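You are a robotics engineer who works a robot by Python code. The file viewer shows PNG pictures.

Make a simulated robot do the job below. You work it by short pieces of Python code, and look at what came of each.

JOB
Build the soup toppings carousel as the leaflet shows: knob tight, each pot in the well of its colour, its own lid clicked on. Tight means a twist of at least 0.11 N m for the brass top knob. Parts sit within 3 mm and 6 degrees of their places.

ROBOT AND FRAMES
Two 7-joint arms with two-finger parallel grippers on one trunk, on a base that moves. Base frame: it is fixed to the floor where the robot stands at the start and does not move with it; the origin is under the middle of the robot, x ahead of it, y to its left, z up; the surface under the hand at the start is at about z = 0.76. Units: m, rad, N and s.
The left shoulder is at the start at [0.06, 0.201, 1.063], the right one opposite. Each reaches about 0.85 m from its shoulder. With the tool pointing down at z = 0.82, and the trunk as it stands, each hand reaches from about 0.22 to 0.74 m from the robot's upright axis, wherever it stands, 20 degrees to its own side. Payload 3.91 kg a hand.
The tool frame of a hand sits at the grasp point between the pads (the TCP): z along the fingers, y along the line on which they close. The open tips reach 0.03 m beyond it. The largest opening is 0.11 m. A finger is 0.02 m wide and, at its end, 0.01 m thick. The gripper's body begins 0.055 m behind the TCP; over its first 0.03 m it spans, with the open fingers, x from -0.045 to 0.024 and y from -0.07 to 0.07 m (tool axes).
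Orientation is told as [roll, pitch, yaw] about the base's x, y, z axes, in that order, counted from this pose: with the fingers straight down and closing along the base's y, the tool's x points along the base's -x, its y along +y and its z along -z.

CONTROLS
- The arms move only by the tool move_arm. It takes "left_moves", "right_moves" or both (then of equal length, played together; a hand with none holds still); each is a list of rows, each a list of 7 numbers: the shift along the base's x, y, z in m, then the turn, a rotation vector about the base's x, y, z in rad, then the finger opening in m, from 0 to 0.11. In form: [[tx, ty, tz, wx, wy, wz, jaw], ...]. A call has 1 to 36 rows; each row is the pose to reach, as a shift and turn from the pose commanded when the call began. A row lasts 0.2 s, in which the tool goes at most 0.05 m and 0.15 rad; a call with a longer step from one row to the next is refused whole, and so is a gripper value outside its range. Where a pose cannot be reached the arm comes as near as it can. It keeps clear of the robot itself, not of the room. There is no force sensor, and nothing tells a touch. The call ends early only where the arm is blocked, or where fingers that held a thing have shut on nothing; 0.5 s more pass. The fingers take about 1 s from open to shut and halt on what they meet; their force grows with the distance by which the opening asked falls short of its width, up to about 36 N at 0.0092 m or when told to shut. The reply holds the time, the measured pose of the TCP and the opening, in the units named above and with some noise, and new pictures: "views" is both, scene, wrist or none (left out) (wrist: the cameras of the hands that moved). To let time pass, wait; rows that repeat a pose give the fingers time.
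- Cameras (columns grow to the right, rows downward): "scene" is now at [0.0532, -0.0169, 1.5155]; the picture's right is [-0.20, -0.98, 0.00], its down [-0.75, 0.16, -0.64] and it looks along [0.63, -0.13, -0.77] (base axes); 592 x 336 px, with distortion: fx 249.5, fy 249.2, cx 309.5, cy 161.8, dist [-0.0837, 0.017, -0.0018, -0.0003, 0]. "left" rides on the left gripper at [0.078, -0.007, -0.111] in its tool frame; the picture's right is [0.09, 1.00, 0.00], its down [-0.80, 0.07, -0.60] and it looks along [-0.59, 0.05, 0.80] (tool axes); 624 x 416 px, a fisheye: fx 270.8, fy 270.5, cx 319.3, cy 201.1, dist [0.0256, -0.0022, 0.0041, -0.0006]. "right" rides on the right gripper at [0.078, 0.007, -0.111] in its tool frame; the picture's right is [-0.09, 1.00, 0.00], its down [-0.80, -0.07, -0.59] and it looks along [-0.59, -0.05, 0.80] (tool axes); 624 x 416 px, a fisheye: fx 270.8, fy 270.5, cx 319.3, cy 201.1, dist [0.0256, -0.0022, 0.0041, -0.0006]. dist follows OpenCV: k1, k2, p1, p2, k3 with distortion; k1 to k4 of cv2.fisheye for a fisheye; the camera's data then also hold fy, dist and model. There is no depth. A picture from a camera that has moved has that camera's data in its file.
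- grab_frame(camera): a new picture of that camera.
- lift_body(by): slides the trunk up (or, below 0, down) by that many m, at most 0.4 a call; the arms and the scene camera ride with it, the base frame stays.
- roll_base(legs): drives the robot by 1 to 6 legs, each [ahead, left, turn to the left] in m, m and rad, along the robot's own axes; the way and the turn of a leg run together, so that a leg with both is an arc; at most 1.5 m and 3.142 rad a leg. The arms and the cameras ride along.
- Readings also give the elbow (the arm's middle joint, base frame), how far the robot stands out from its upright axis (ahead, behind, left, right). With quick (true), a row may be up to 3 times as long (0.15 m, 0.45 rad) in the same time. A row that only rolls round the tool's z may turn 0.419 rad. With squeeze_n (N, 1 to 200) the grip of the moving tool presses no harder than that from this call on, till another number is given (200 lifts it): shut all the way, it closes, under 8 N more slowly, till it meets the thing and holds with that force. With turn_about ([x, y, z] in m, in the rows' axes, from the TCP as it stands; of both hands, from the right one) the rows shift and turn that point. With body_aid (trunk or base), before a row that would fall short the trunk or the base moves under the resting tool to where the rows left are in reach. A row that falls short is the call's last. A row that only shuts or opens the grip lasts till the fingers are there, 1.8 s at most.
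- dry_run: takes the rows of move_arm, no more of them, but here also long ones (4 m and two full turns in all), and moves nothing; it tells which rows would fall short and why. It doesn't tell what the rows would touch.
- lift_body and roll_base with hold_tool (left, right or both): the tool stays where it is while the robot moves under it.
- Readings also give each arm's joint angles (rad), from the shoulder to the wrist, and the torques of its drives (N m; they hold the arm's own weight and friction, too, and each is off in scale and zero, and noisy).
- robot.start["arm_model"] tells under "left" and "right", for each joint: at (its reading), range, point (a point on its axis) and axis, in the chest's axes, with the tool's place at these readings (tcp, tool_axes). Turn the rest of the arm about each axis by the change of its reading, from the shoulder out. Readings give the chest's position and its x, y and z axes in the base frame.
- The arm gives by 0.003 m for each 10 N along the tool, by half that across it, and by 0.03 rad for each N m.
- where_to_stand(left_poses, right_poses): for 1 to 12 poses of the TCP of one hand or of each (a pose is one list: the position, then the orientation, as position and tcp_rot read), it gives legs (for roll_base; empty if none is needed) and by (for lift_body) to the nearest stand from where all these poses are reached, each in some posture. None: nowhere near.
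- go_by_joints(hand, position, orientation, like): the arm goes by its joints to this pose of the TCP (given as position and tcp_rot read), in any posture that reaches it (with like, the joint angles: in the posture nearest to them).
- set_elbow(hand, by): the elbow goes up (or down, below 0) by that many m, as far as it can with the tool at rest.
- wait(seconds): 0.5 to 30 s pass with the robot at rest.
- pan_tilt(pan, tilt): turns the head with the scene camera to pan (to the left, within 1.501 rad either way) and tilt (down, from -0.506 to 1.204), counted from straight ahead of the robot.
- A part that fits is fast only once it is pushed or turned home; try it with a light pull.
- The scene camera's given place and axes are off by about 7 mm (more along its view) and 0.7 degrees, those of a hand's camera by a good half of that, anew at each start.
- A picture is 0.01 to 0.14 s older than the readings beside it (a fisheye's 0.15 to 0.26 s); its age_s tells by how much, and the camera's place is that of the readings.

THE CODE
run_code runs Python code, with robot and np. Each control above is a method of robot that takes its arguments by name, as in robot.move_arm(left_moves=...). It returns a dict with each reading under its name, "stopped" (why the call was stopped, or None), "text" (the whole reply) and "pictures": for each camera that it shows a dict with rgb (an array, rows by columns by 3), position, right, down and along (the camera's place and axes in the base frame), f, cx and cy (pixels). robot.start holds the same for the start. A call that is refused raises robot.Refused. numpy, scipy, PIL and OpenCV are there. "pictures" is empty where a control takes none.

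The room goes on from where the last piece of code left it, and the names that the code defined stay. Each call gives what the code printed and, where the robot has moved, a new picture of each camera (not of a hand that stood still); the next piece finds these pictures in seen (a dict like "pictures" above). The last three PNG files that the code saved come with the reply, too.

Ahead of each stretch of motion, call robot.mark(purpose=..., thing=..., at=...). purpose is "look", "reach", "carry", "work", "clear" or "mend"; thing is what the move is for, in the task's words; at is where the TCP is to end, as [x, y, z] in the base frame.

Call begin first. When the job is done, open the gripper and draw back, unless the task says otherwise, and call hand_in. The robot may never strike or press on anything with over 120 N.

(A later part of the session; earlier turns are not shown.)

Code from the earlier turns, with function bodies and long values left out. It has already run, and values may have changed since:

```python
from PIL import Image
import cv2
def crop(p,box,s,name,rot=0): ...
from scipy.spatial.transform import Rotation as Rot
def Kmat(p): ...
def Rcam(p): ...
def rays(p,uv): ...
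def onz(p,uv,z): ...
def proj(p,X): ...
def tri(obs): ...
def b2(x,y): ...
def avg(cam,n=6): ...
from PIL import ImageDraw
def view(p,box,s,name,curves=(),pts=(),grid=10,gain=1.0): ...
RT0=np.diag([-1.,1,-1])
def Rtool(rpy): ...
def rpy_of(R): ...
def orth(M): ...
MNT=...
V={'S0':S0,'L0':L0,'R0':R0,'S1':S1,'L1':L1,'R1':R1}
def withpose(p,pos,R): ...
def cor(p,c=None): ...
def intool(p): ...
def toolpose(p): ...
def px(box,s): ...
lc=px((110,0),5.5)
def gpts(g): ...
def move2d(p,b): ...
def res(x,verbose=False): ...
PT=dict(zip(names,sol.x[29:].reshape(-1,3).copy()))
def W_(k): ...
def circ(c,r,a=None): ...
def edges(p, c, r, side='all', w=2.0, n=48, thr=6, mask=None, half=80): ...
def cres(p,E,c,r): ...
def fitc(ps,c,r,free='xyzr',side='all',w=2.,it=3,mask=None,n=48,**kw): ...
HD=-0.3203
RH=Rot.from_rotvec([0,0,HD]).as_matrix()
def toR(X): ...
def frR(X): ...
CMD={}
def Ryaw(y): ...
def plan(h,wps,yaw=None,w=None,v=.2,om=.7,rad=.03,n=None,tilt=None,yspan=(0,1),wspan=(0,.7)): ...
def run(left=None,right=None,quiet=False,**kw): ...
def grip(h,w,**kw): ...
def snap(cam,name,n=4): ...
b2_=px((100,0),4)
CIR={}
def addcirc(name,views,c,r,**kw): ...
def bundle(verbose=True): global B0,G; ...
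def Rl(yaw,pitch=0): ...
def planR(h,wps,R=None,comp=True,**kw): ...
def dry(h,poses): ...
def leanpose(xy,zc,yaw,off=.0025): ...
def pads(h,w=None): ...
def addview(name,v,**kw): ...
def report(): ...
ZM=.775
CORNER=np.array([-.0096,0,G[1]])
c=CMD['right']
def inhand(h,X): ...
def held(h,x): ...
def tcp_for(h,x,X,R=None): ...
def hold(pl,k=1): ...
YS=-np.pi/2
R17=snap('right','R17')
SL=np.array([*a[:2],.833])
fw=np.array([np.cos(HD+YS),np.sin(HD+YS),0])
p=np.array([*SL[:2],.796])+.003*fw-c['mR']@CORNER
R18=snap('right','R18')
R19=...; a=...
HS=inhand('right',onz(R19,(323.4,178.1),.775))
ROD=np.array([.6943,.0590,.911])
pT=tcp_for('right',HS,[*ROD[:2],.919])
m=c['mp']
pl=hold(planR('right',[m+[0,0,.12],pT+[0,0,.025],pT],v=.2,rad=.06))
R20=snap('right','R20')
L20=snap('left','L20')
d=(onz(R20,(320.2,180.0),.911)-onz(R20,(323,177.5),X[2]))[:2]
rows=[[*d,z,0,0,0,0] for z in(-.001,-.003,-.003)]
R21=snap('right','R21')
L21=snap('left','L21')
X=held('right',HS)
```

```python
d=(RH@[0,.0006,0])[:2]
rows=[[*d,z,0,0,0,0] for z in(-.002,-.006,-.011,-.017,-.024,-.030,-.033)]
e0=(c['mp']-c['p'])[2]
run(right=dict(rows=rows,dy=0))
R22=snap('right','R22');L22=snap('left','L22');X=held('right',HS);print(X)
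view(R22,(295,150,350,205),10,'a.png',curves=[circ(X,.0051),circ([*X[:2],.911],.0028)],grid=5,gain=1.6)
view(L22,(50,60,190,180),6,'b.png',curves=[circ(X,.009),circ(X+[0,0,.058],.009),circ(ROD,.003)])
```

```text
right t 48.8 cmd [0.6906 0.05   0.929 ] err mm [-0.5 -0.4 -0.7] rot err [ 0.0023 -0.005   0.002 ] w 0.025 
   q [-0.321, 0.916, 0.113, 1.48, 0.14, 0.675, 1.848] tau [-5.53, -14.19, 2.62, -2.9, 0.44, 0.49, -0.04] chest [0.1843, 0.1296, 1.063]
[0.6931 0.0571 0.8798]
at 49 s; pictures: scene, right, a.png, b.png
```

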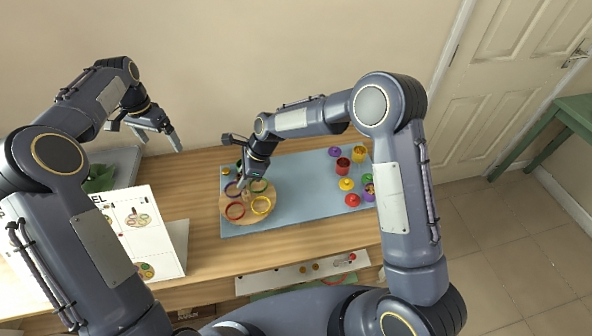

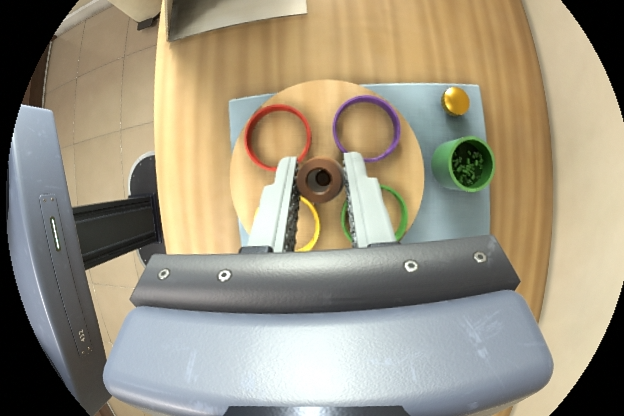

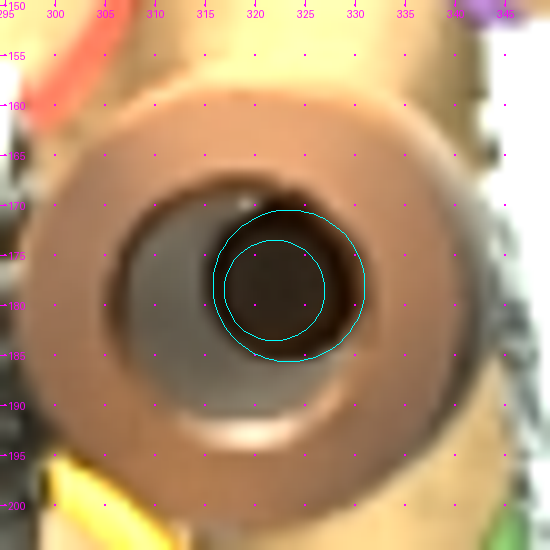

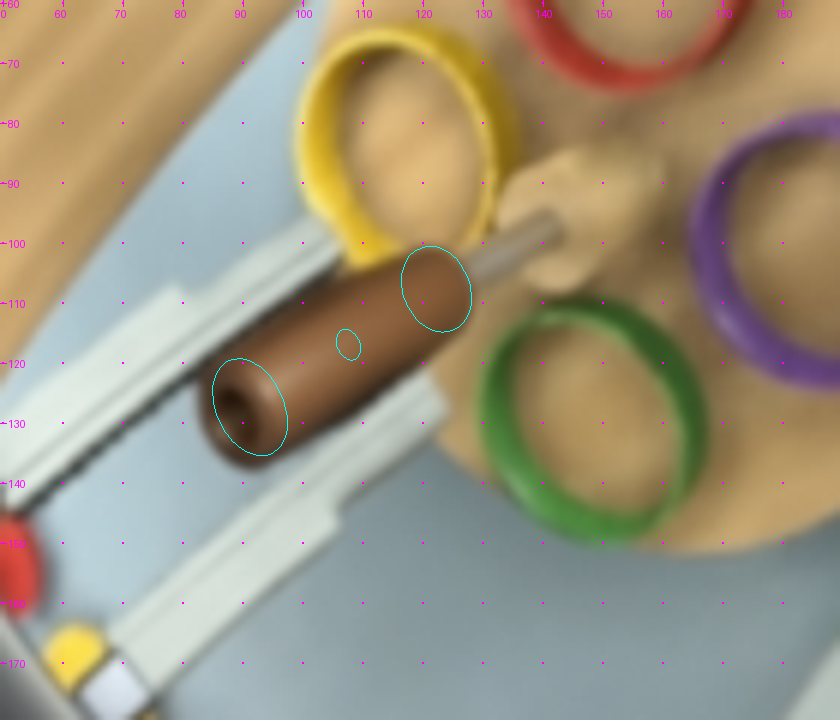

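```python
run(right=plan('right',[c['p']+RH@[.0005,.0002,-.0405]],n=6))
print(held('right',HS))
robot.mark(purpose="clear",thing="brown sleeve",at=(c['mp']+[-.03,-.1,0]).tolist())
grip('right',.046)
R23=snap('right','R23');L23=snap('left','L23');X=held('right',HS);print(X)
view(L23,(70,60,190,160),7,'b.png',curves=[circ(X,.009),circ(X+[0,0,.058],.009),circ(ROD,.003)])
KN,e=tri([(W_('L1'),lc(1123,913)),(W_('L2'),b2_(608,591)),(W_('R3'),(599.5,293)),(W_('R16'),(513.5,200.5))]);print(KN,e)
def tile(items,name):
    ims=[]
    for p,X,half,s,curves in items:
        u,v=np.round(proj(p,X)).astype(int); view(p,(u-half,v-half,u+half,v+half),s,'/tmp/t.png',curves=curves); ims.append(Image.open('/tmp/t.png').copy())
    im=Image.new('RGB',(sum(i.width for i in ims),max(i.height for i in ims)));x=0
    for i in ims: im.paste(i,(x,0));x+=i.width
    im.save(name)
cv=[circ([*KN[:2],.775],.0155),circ([*KN[:2],.792],.0155)]
tile([(W_(k),KN,22,10,cv) for k in('R3','R16','L2')],'a.png')
tile([(W_(k),KN,22,10,[]) for k in('R4','R16','R10')],'c.png')
```

```text
right t 50.3 cmd [0.6911 0.0501 0.8885] err mm [-2.6  0.5  0.3] rot err [0.0028 0.0008 0.0024] w 0.025 
   q [-0.288, 0.997, 0.119, 1.482, 0.147, 0.604, 1.801] tau [-5.09, -14.38, 2.32, -2.54, 0.21, 0.2, -0.06] chest [0.1842, 0.1296, 1.063]
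[0.6913 0.0581 0.8402]
right t 51.0 cmd [0.6911 0.0501 0.8885] err mm [-2.8  1.2 -1.3] rot err [0.0051 0.0017 0.0026] w 0.0461 
   q [-0.288, 0.998, 0.119, 1.482, 0.147, 0.604, 1.799] tau [-5.87, -17.02, 2.31, -4.37, 0.34, -0.17, 0.02] chest [0.1842, 0.1297, 1.0629]
[0.691  0.0588 0.8386]
[0.8579 0.0844 0.7871] [array([-0.6,  0.3]), array([0.1, 0.1]), array([-0.1,  0.4]), array([-0.3, -1.8])]
at 51 s; pictures: scene, right, a.png, t.png, c.png
```

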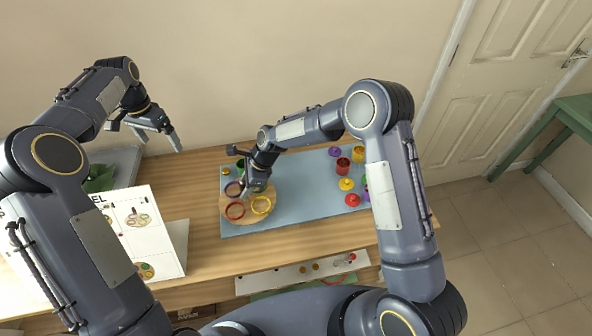

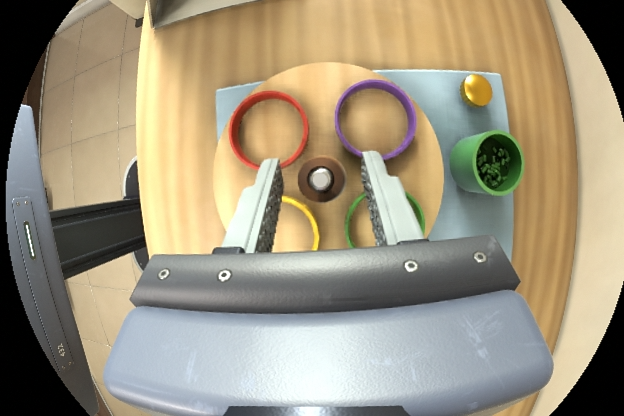

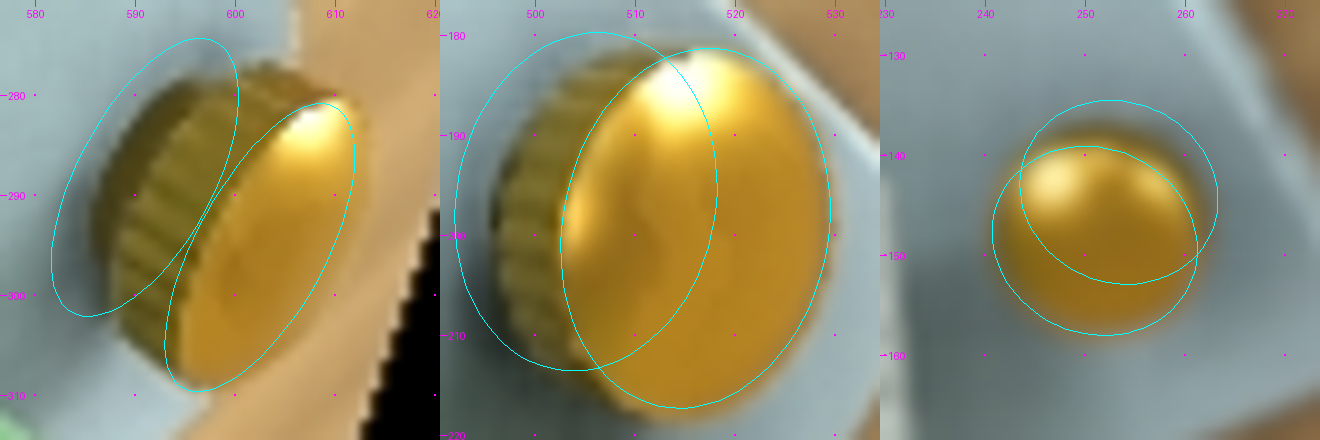

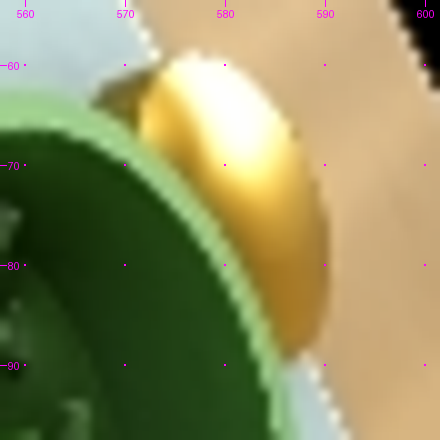

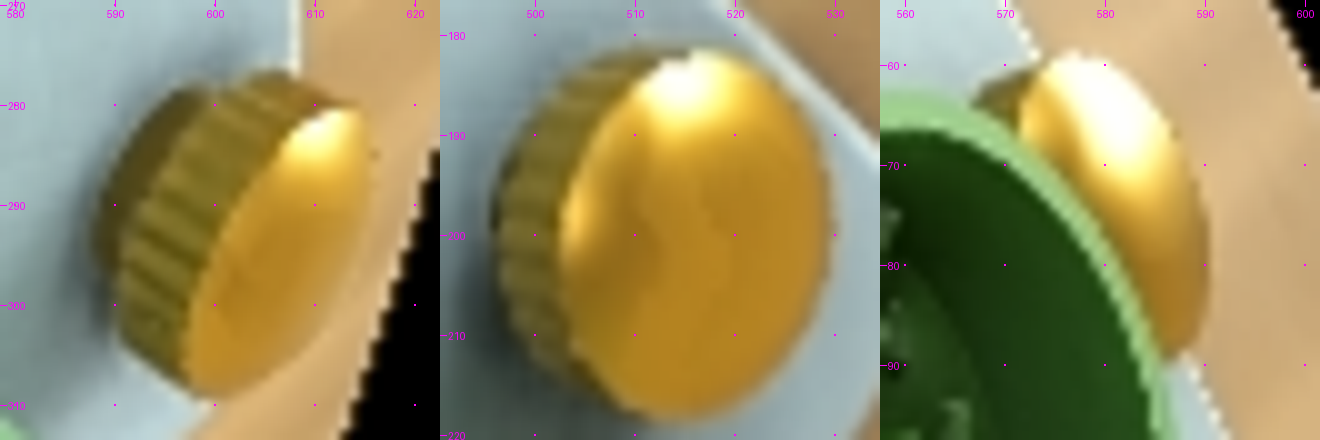

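```python
import io
_view=view
def tile(items,name):
    ims=[]
    for p,X,half,s,curves in items:
        u,v=np.round(proj(p,X)).astype(int); b=io.BytesIO(); b.name='t.png'
        import tempfile,os
        f='/tmp/t.bmp'; view(p,(u-half,v-half,u+half,v+half),s,f,curves=curves); ims.append(Image.open(f).copy())
    im=Image.new('RGB',(sum(i.width for i in ims),max(i.height for i in ims)));x=0
    for i in ims: im.paste(i,(x,0));x+=i.width
    im.save(name)
def camat(h,p,R):
    t,M=MNT[h]; return cor(withpose(V[h[0].upper()+'1'],np.array(p)+R@t,R@M))
def Robs(spin,lean): return RH@Rot.from_rotvec([lean,0,0]).as_matrix()@Rot.from_rotvec([0,0,spin]).as_matrix()@RT0
for spin in(-.3,0,.3):
    R=Robs(spin,np.radians(38));q=camat('right',frR([.48,-.13,.85]),R)
    print(spin,toR(q['position']),proj(q,[ROD,[*ROD[:2],.84],frR([.5,.035,.78])]).round())
pO=frR([.48,-.13,.85]);RO=Robs(0,np.radians(38))
KN=np.array([.8581,.0848,.787])
pr=planR('right',[c['mp']+RH@[-.003,-.09,.01],pO],RO,v=.15,yspan=(.2,1),w=.07,wspan=(.3,1))
pl=hold(planR('left',[[*KN[:2],.90],[*KN[:2],.85]],Rl(1.2),w=.055,n=len(pr['rows']),yspan=(0,.92)))
print(len(pr['rows']),robot.dry_run(left_moves=pl['rows'],right_moves=hold(pr)['rows'])['text'])
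for q in(pl,pr):
    a=np.array([[0]*7]+q['rows']);print(np.linalg.norm(np.diff(a[:,3:6],axis=0),axis=1).max())
view(L23,(70,60,190,160),7,'b.png')
```

```text
-0.3 [ 0.4081 -0.175   0.9537] [[552.  87.]
 [485.  81.]
 [407.  95.]]
0 [ 0.4029 -0.1928  0.9398] [[538. 150.]
 [478. 127.]
 [404. 119.]]
0.3 [ 0.4046 -0.211   0.9256] [[509. 201.]
 [459. 166.]
 [394. 141.]]
17 every row is in reach
0.12318840579710166
0.1312102716335085
at 51 s; pictures: scene, b.png
```

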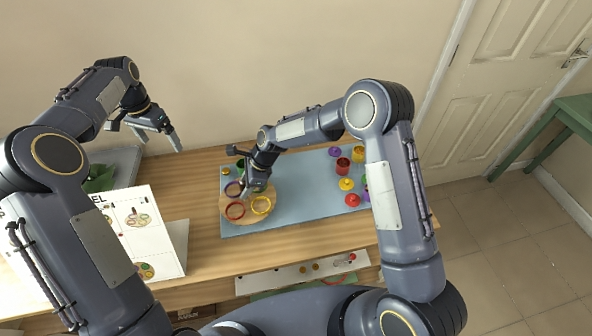

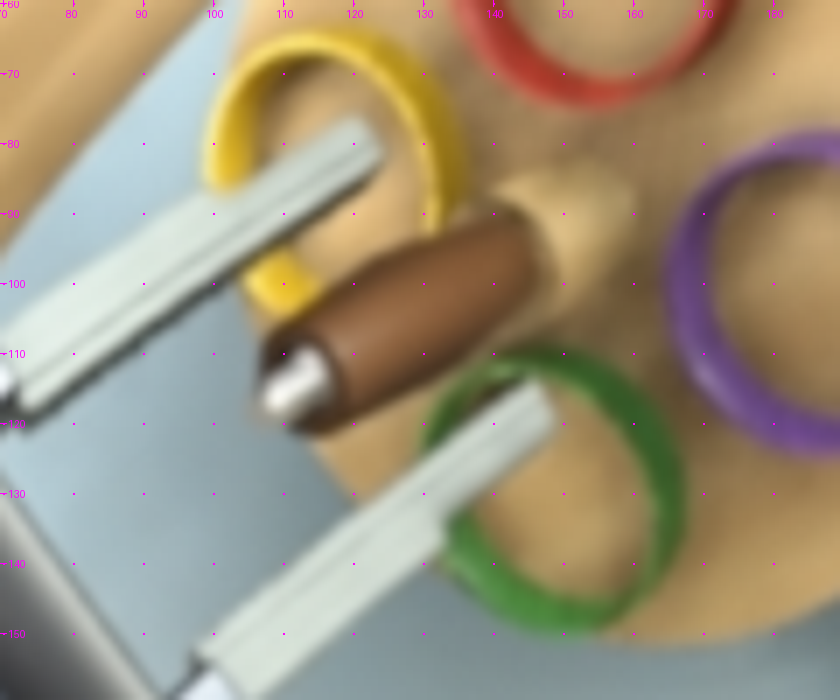

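```python
RO=Robs(.1,np.radians(38))
pr=hold(planR('right',[c['mp']+RH@[-.003,-.09,.01],pO],RO,v=.15,yspan=(.2,1),w=.07,wspan=(.3,1),n=17))
pl=hold(planR('left',[[*KN[:2],.91],[*KN[:2],.85]],Rl(1.2),w=.055,n=17,yspan=(0,.95)))
robot.mark(purpose="reach",thing="brass top knob",at=[*KN[:2],.81])
run(left=pl,right=pr)
R24=snap('right','R24');L24=snap('left','L24')
print(fitc([L24],[*KN[:2],.792],.016,free='xyr',side='far',half=110,w=4),fitc.q)
view(L24,(240,90,400,220),6,'a.png',curves=[circ([*KN[:2],.792],.016),circ([*KN[:2],.782],.016)]+pads('left'))
view(R24,(380,30,580,230),6,'b.png',curves=[circ(ROD,.003)])
```

```text
left t 56.3 cmd [0.8584 0.083  0.8487] err mm [-0.9  1.5  0.7] rot err [-0.0029  0.0037 -0.0001] w 0.0551 
   q [-0.154, 1.21, -0.284, 0.843, -0.089, 1.121, 1.288] tau [-6.92, -18.84, 0.34, -5.2, 0.11, 0.02, 0.03] chest [0.1858, 0.1258, 1.0631]
right t 56.3 cmd [ 0.6019 -0.1482  0.8513] err mm [-0.4  0.2  0.1] rot err [-0.      0.0044  0.0022] w 0.0711 
   q [0.62, 0.956, 0.668, 1.696, -0.353, 0.702, 0.003] tau [-5.0, -15.13, 4.67, -1.6, 0.47, -0.16, 0.0] chest [0.1858, 0.1258, 1.0631]
[0.8588 0.0869 0.792  0.0156] (23, 0.15)
at 56 s; pictures: scene, right, left, a.png, b.png
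```

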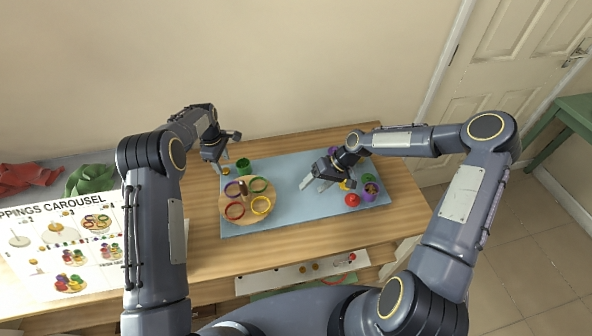

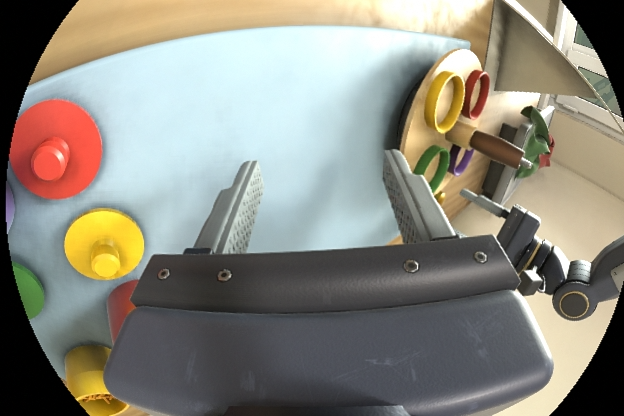

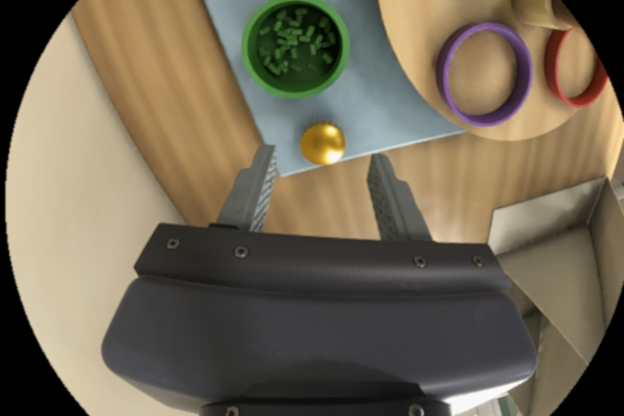

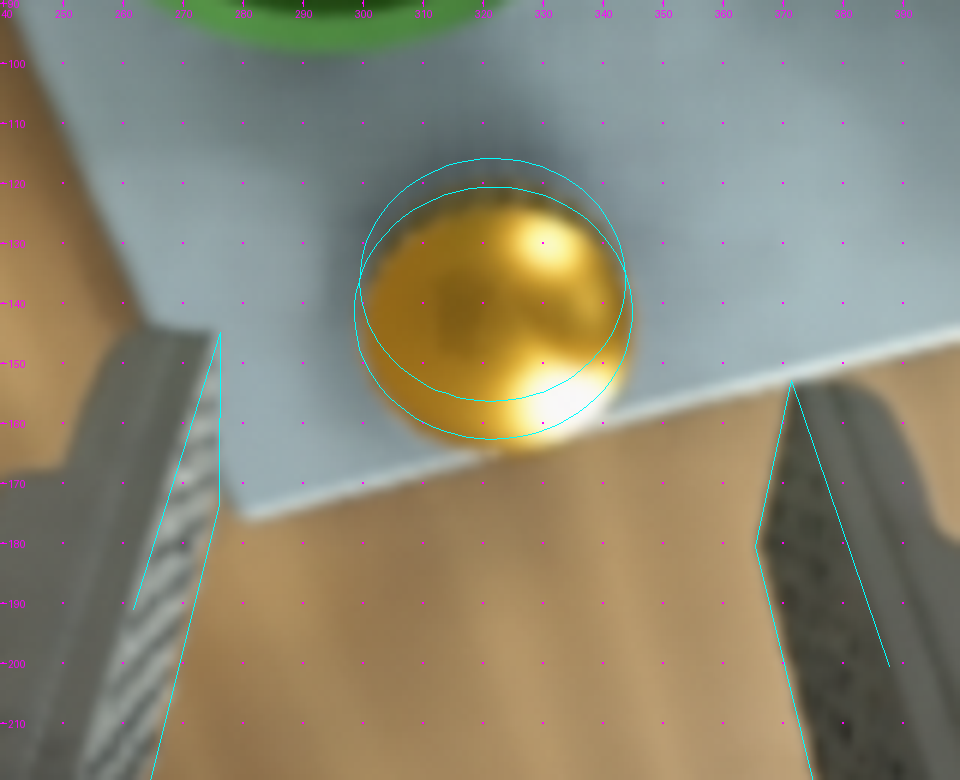

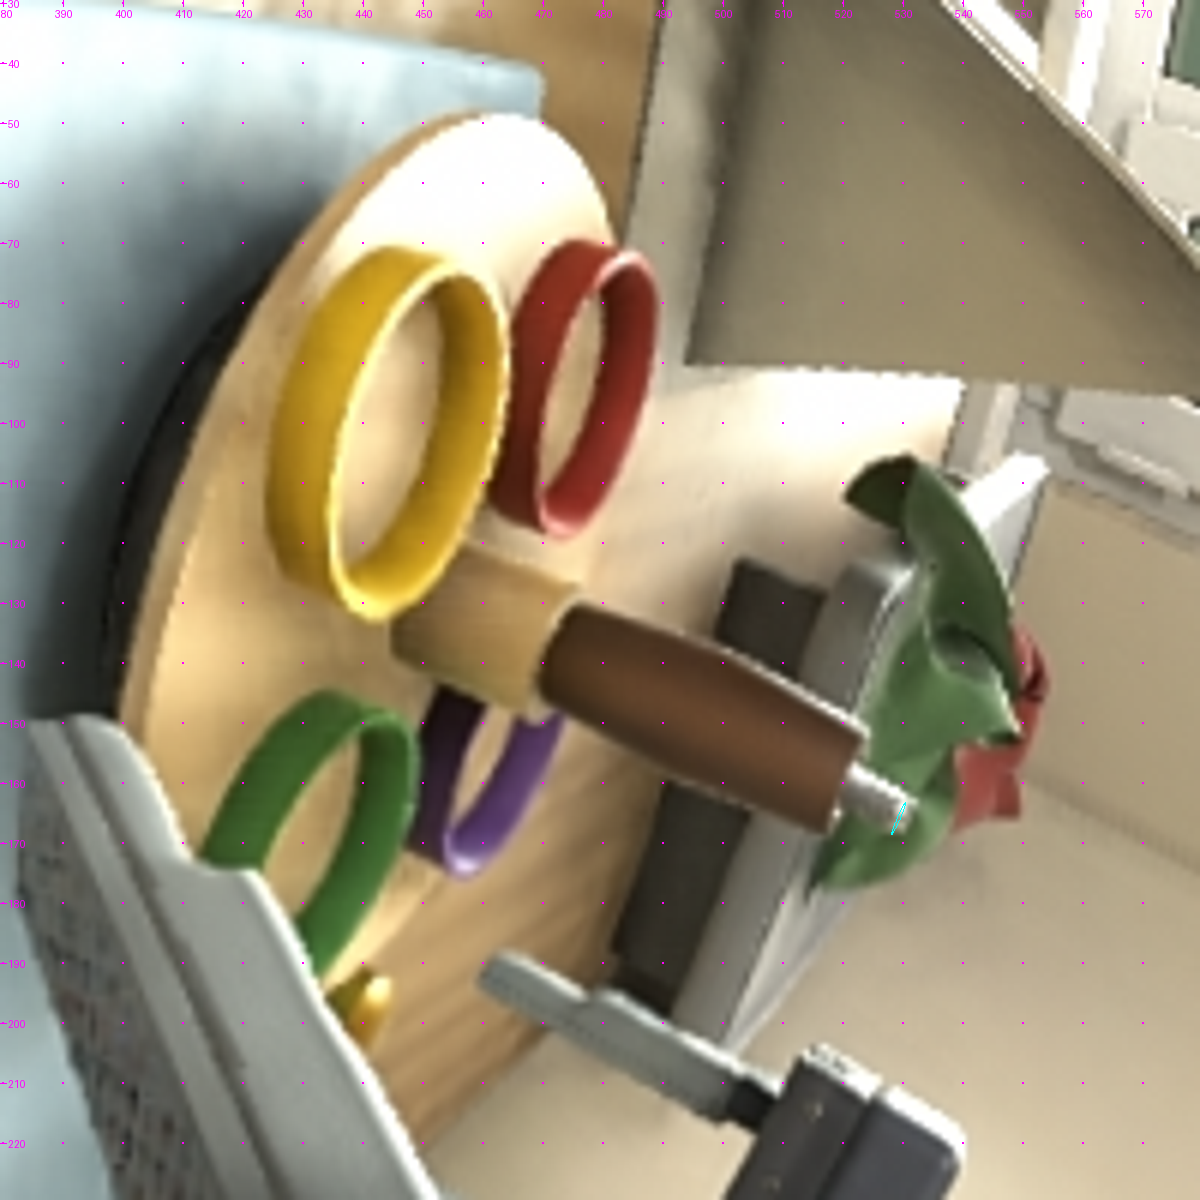

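```python
S24=snap('scene','S24',8)
crop(S24,(0,190,130,305),9,'a.png')
print('gpot',fitc([L24],CIR['gin']['x'][:3],.0235,free='xyz',w=3),fitc.q,CIR['gin']['x'])
q=px((240,90),6);print('corner',onz(L24,q(243,523),PT['mBL'][2]),PT['mBL'])
for z in(.792,.794):print(fitc([L24],[.8588,.0869,z],.0156,free='xyr',side='far',half=110),fitc([W_('L1'),W_('L2')],[.8588,.0869,z],.0156,free='xyr',side='far',half=110))
print(fitc([L24],[.8588,.0869,.782],.0156,free='z',side='near',half=60))
x=fitc([L24],onz(L24,(485,72),.822),.0303,free='xy',w=4,side='far');print('purple well',x,fitc.q,np.linalg.norm(x[:2]-ROD[:2]))
view(R24,(385,60,445,150),10,'b.png',gain=4)
cv=[circ([.8586,.086,.775],.0105),circ([.8586,.086,.7935],.0156),circ([.8586,.086,.783],.0156)]
tile([(W_(k),KN,22,10,cv) for k in('R3','R16','R23')],'c.png')
```

```text
gpot [0.8318 0.0215 0.8239 0.0235] (45, 0.08) [0.8315 0.0201 0.8228 0.0235]
corner [0.9087 0.0979 0.7728] [0.9077 0.0974 0.7728]
[0.8588 0.087  0.792  0.0156] [0.8574 0.0852 0.792  0.0155]
[0.8583 0.0861 0.794  0.0154] [0.8571 0.0857 0.794  0.015 ]
[0.8588 0.0869 0.7824 0.0156]
purple well [0.7453 0.0883 0.822  0.0303] (21, 0.27) 0.058863019974032434
at 56 s; pictures: a.png, b.png, c.png
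```

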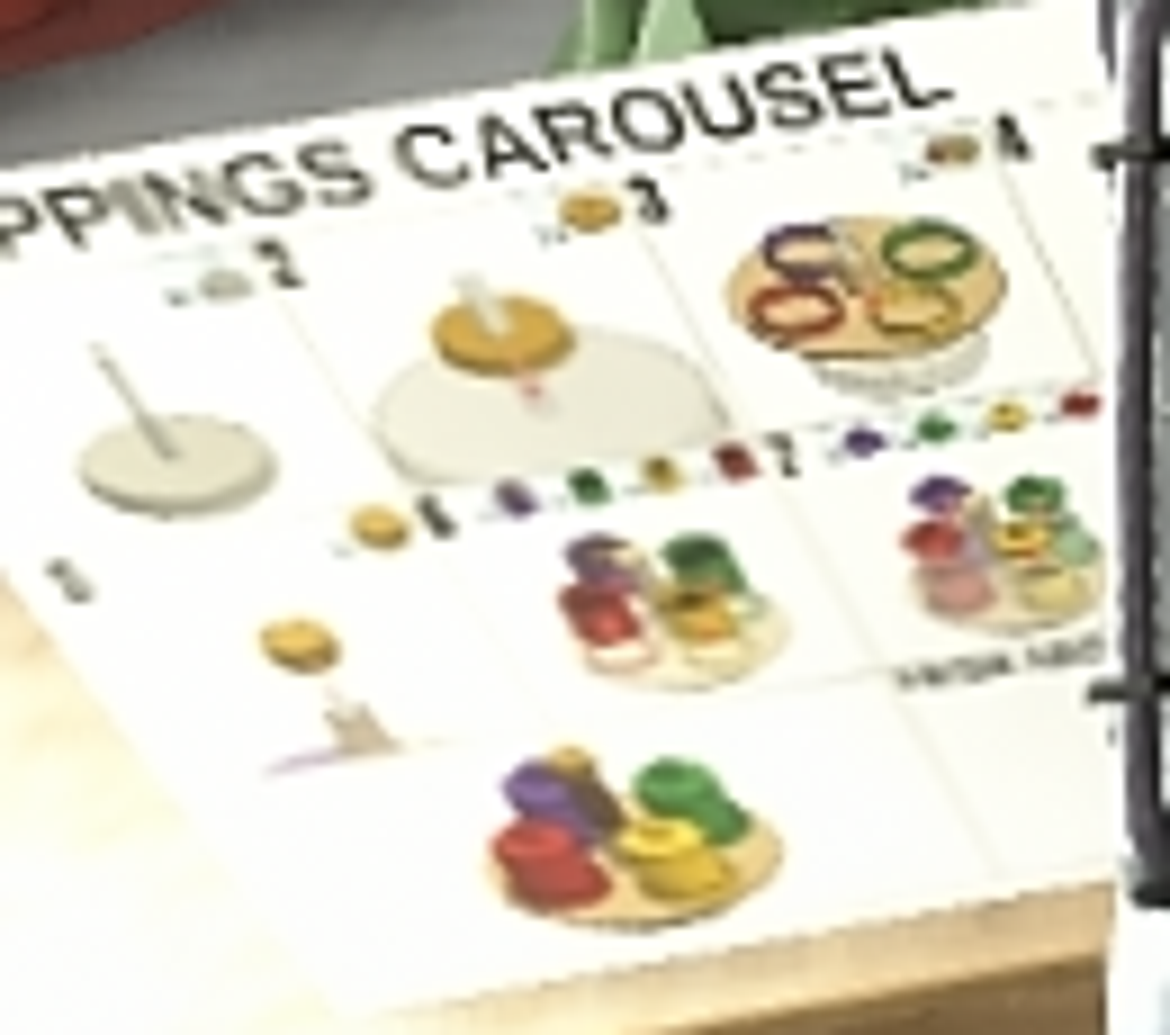

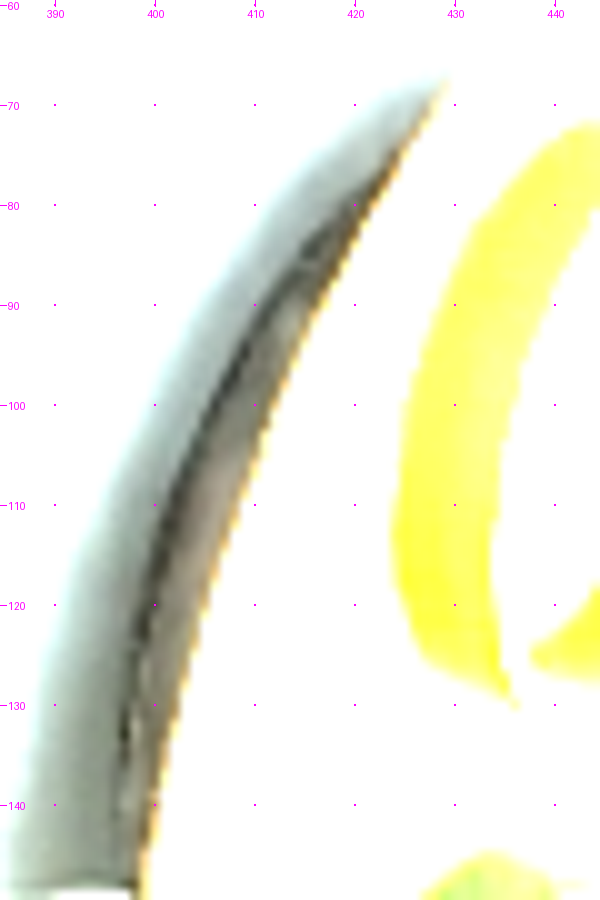

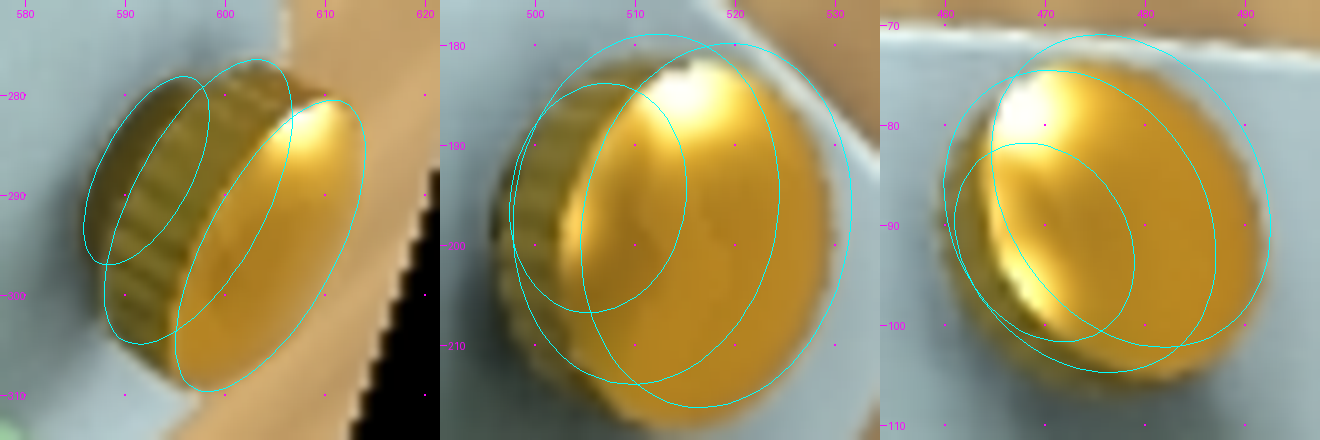

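```python
cl=CMD['left'];KN=np.array([.8585,.0865,.793])
run(left=hold(planR('left',[[*KN[:2],.8072]],Rl(1.2),comp='full',w=.048,n=4)))
L25=snap('left','L25')
x=fitc([L25],KN,.0155,free='xy',side='far',half=110,w=3);print(x,fitc.q,inhand('left',x[:3]))
view(L25,(250,110,390,220),6,'a.png',curves=[circ(x[:3],.0155),circ([*x[:2],.7828],.0155)]+pads('left'))
if np.linalg.norm(inhand('left',x[:3])[:2])<.0016:
    run(left=dict(rows=[[0,0,0,0,0,0,0]]*2,dy=0),squeeze_n=12)
    L26=snap('left','L26');x=fitc([L26],x[:3],.0155,free='xy',side='far',half=70,w=3);HK=inhand('left',[*x[:2],ZM]);print(x,fitc.q,HK)
    view(L26,(270,130,370,210),9,'b.png',curves=[circ(x[:3],.0155),circ([*x[:2],.7828],.0155)])
```

```text
left t 57.5 cmd [0.8594 0.085  0.8065] err mm [-0.2  1.3  1.5] rot err [ 0.0014 -0.0006 -0.0012] w 0.0478 
   q [-0.127, 1.288, -0.288, 0.82, -0.091, 1.058, 1.286] tau [-6.89, -18.91, 0.19, -5.2, 0.11, -0.04, 0.06] chest [0.1859, 0.1257, 1.0631]
[0.8578 0.0857 0.793  0.0155] (22, 0.25) [0.0014 0.0007 0.015 ]
left t 59.7 cmd [0.8594 0.085  0.8065] err mm [0.4 0.1 1.8] rot err [-0.0018  0.0018 -0.0011] w 0.0309 
   q [-0.126, 1.288, -0.286, 0.817, -0.089, 1.061, 1.285] tau [-6.6, -18.59, 0.31, -5.63, 0.09, 0.06, 0.0] chest [0.1859, 0.1257, 1.0631]
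[0.8598 0.0851 0.793  0.0155] (21, 0.18) [0.     0.0001 0.0333]
at 60 s; pictures: scene, left, a.png, b.png
```

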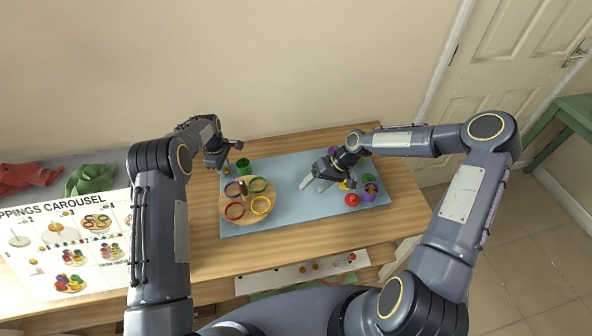

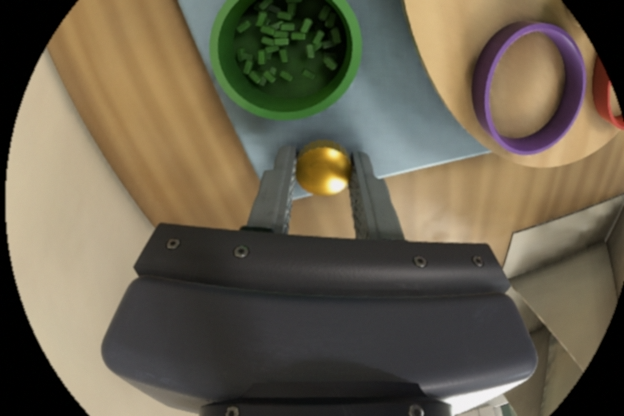

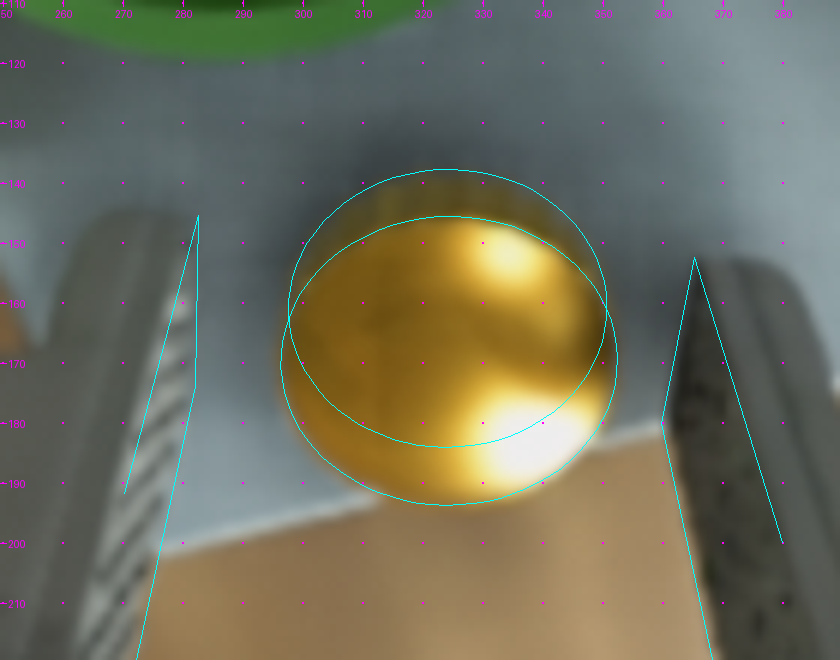

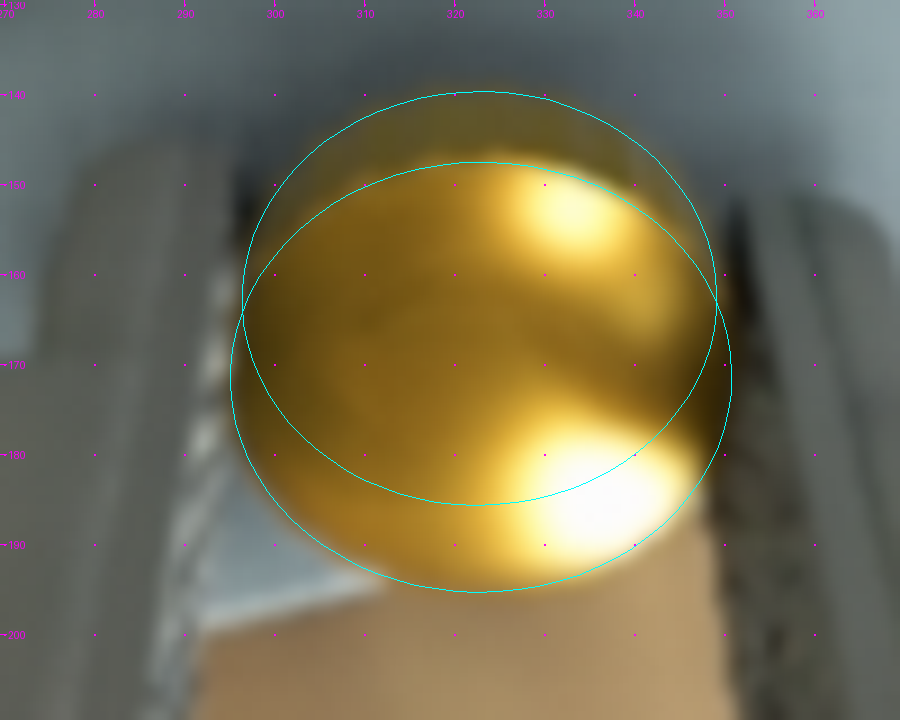

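```python
ROD=np.array([.6940,.0590,.912])
R=Rot.from_rotvec([0,0,1.25]).as_matrix()@cl['R']
pT=np.array([*ROD[:2],.918+HK[2]]);m=cl['mp']
robot.mark(purpose="carry",thing="brass top knob",at=(pT-[0,0,.016]).tolist())
pl=hold(planR('left',[[*(m[:2]*.85+pT[:2]*.15),pT[2]+.02],pT+[0,0,.018],pT],R,v=.14,rad=.06,yspan=(.12,.92)))
print(robot.dry_run(left_moves=pl['rows'])['text'])
r=run(left=pl);print([l for l in r['text'].split('\n') if 'allow' in l])
R27=snap('right','R27');L27=snap('left','L27');X=held('left',HK);print(X)
view(R27,(500,135,570,205),14,'a.png',curves=[circ(ROD,.003),circ(X,.0105)])
view(L27,(220,30,430,230),5,'b.png',curves=[circ([*X[:2],.838],.0139),circ([*X[:2],.868],.0124),circ(X+[0,0,.018],.0155),circ([*X[:2],.81],.095)])
```

```text
every row is in reach
left t 62.9 cmd [0.6936 0.0589 0.9495] err mm [ 1.5 -0.7 -1. ] rot err [0.0022 0.0034 0.0008] w 0.0306 
   q [-0.663, 0.817, -0.581, 1.531, 0.084, 0.972, 2.623] tau [-4.72, -13.13, -0.55, -5.29, 0.02, 0.13, -0.01] chest [0.1842, 0.1277, 1.0631]
["left joints allow a turn about the tool's z of: [6.283, -1.047]"]
[0.6948 0.0584 0.9152]
at 63 s; pictures: scene, left, a.png, b.png
```

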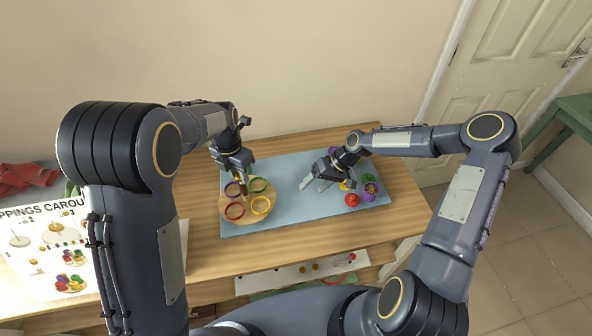

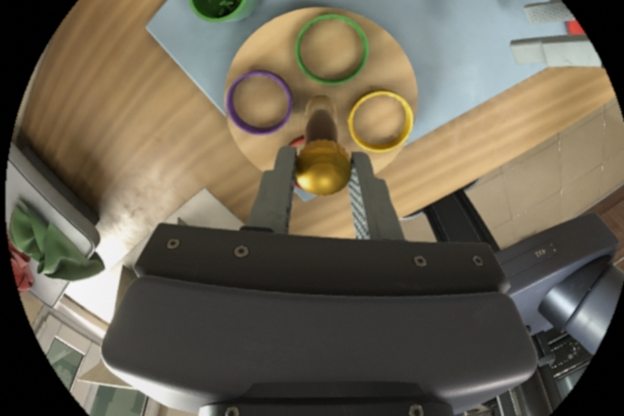

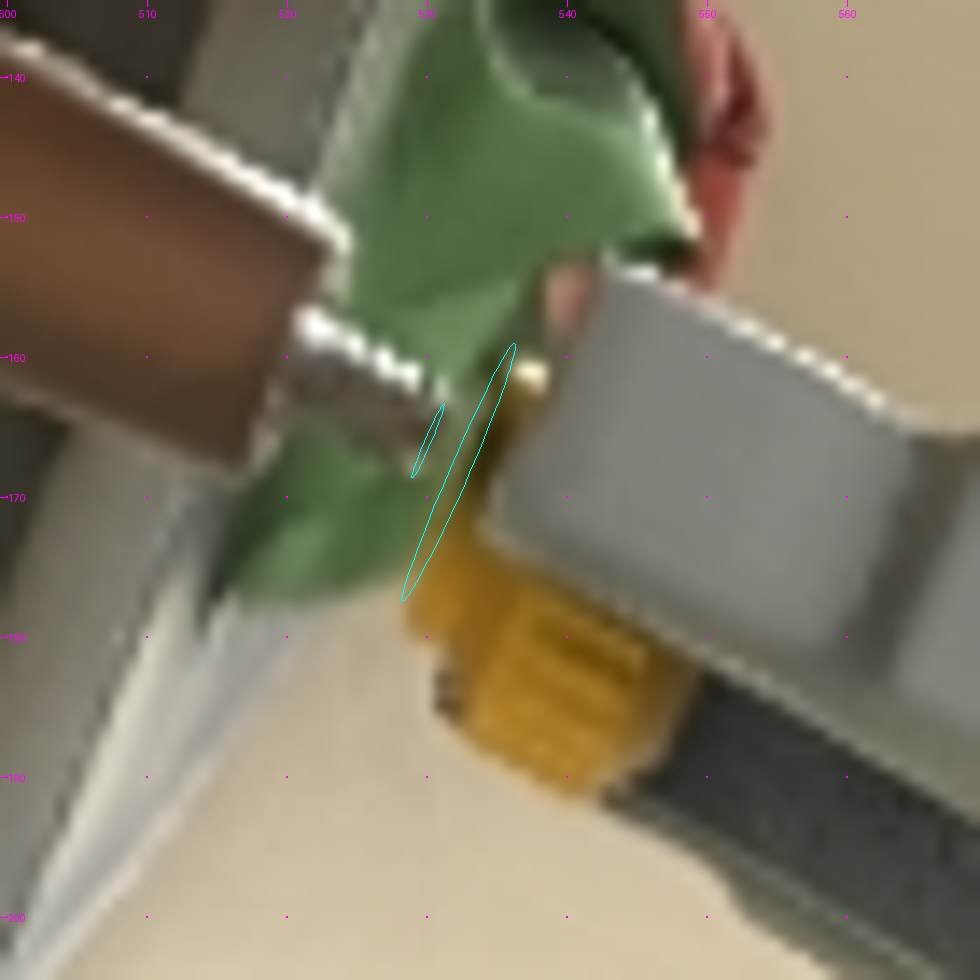

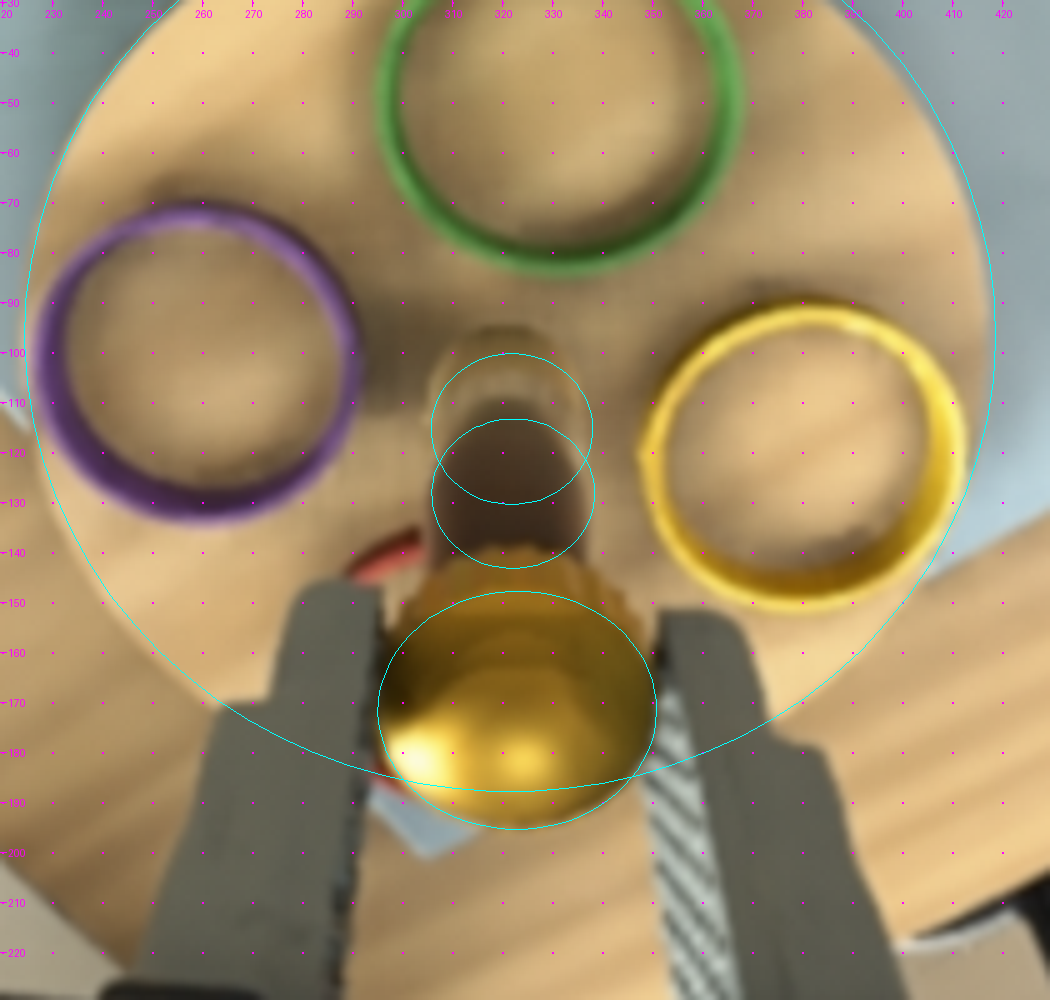

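```python
x=fitc([L27],[*X[:2],.81],.095,free='xyz',w=3,mask=lambda E:E[:,1]<145);print('tray',x,fitc.q,(x[:3]-X)@RH*1e3)
x=fitc([L27],[*X[:2],.8095],.095,free='xyr',w=3,mask=lambda E:E[:,1]<145);print('tray',x,fitc.q,(x[:3]-X)@RH*1e3)
ws={}
for n,uv in dict(green=(331.5,48),purple=(259,102),yellow=(380,121)).items():
    ws[n]=fitc([L27],onz(L27,uv,.822),.0303,free='xy',w=2,side='far',half=110);print(n,ws[n],fitc.q)
print(((ws['purple']+ws['yellow'])[:3]/2-X)@RH*1e3)
def sideview(p,C,name,half=.03,zr=(-.03,.04),res=.00008,gain=1):
    # picture resampled on the upright plane through C that faces the camera; ticks in mm
    v=np.array(C)-p['position'];v[2]=0;v/=np.linalg.norm(v);u=np.array([v[1],-v[0],0])
    a=np.arange(-half,half,res);z=np.arange(zr[1],zr[0],-res);A,Z=np.meshgrid(a,z)
    uv=proj(p,(np.array(C)+A[...,None]*u+Z[...,None]*[0,0,1]).reshape(-1,3)).reshape(*A.shape,2).astype(np.float32)
    im=cv2.remap(np.asarray(p['rgb'],np.float32),uv[...,0],uv[...,1],cv2.INTER_CUBIC)
    im=Image.fromarray(np.clip(im*gain,0,255).astype(np.uint8));d=ImageDraw.Draw(im)
    for i in range(-100,101,5):
        xx=(i*1e-3+half)/res;d.text((xx-5,2),str(i),fill=(255,0,255));yy=(zr[1]-i*1e-3)/res;d.text((2,yy-5),str(i),fill=(255,0,255))
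        for j in range(-100,101,5):
            yy=(zr[1]-j*1e-3)/res;d.rectangle([xx-1,yy-1,xx+1,yy+1],fill=(0,255,255) if i==0 else (255,0,255))
    if name: im.save(name)
    sideview.im=im
    return u
u=sideview(R27,ROD,'a.png');print(u)
print(sideview(L27,ROD,'b.png',zr=(-.08,.04),res=.00012,gain=1.5))
```

```text
tray [0.6945 0.0607 0.8104 0.095 ] (30, 0.1) [  -1.0428    2.1072 -104.7999]
tray [0.6943 0.0609 0.8095 0.0953] (30, 0.1) [  -1.2756    2.2672 -105.7021]
green [0.7227 0.0085 0.822  0.0303] (21, 0.29)
purple [0.7456 0.0866 0.822  0.0303] (18, 0.4)
yellow [0.6446 0.032  0.822  0.0303] (23, 0.3)
[ -0.0105   0.9574 -93.2021]
[ 0.7987 -0.6018  0.    ]
[0.7796 0.6263 0.    ]
at 63 s; pictures: a.png, b.png
```

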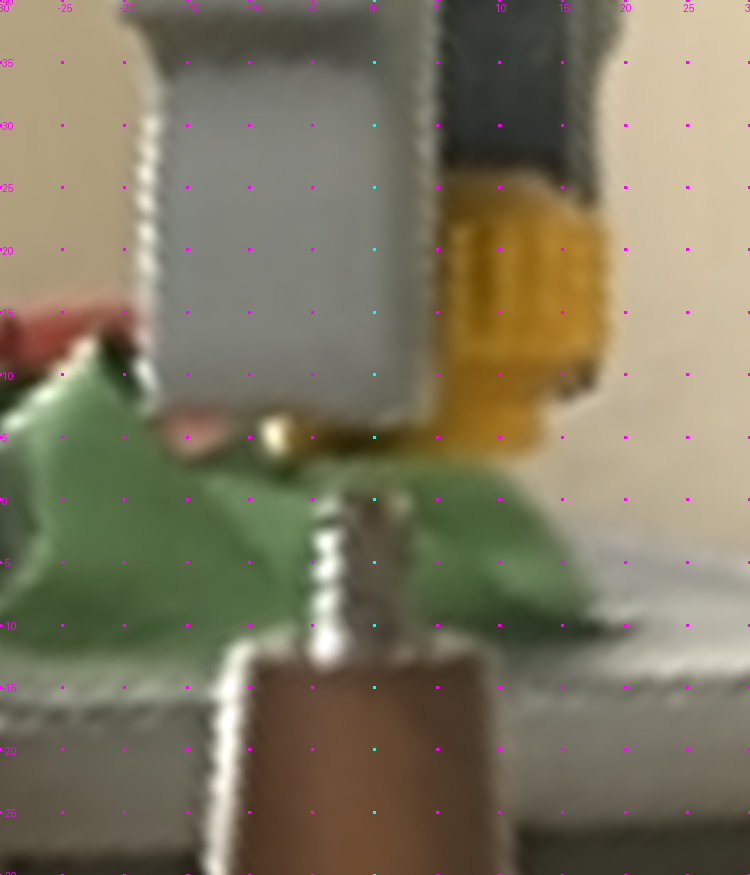

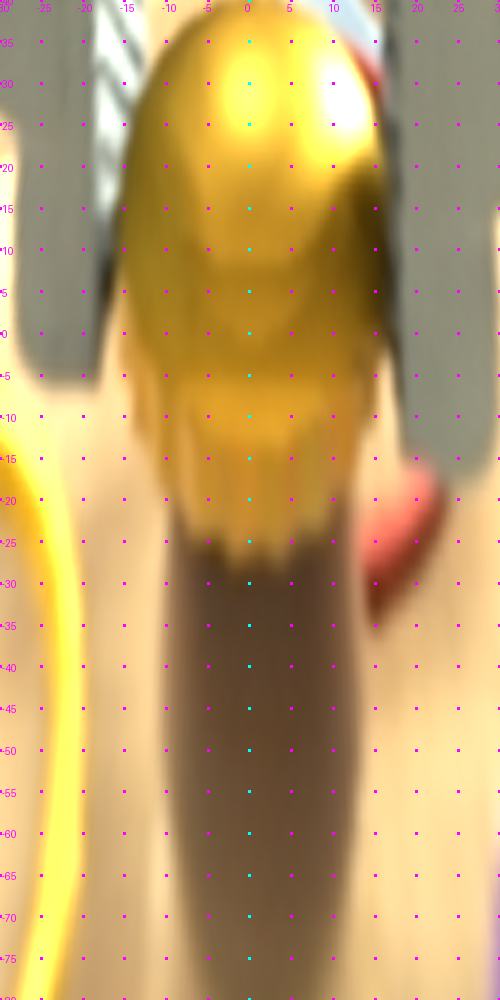

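```python
rows=[[-.0011,.0031,z,0,0,0,0] for z in(-.0005,-.0015,-.0015)]
run(left=dict(rows=rows,dy=0))
def knobviews(tag):
    R=snap('right','R'+tag);L=snap('left','L'+tag);print(held('left',HK))
    sideview(R,ROD,'a.png');sideview(L,ROD,'b.png',zr=(-.08,.04),res=.00012,gain=1.5);return R,L
R28,L28=knobviews('28')
```

```text
left t 63.6 cmd [0.6925 0.062  0.948 ] err mm [-1.6 -0.1  1.7] rot err [ 0.0026  0.0045 -0.0006] w 0.0306 
   q [-0.663, 0.806, -0.585, 1.55, 0.08, 0.962, 2.618] tau [-4.64, -12.08, -0.58, -5.08, 0.11, -0.01, 0.0] chest [0.1842, 0.1276, 1.063]
[0.6907 0.0621 0.9164]
at 64 s; pictures: scene, left, a.png, b.png
```

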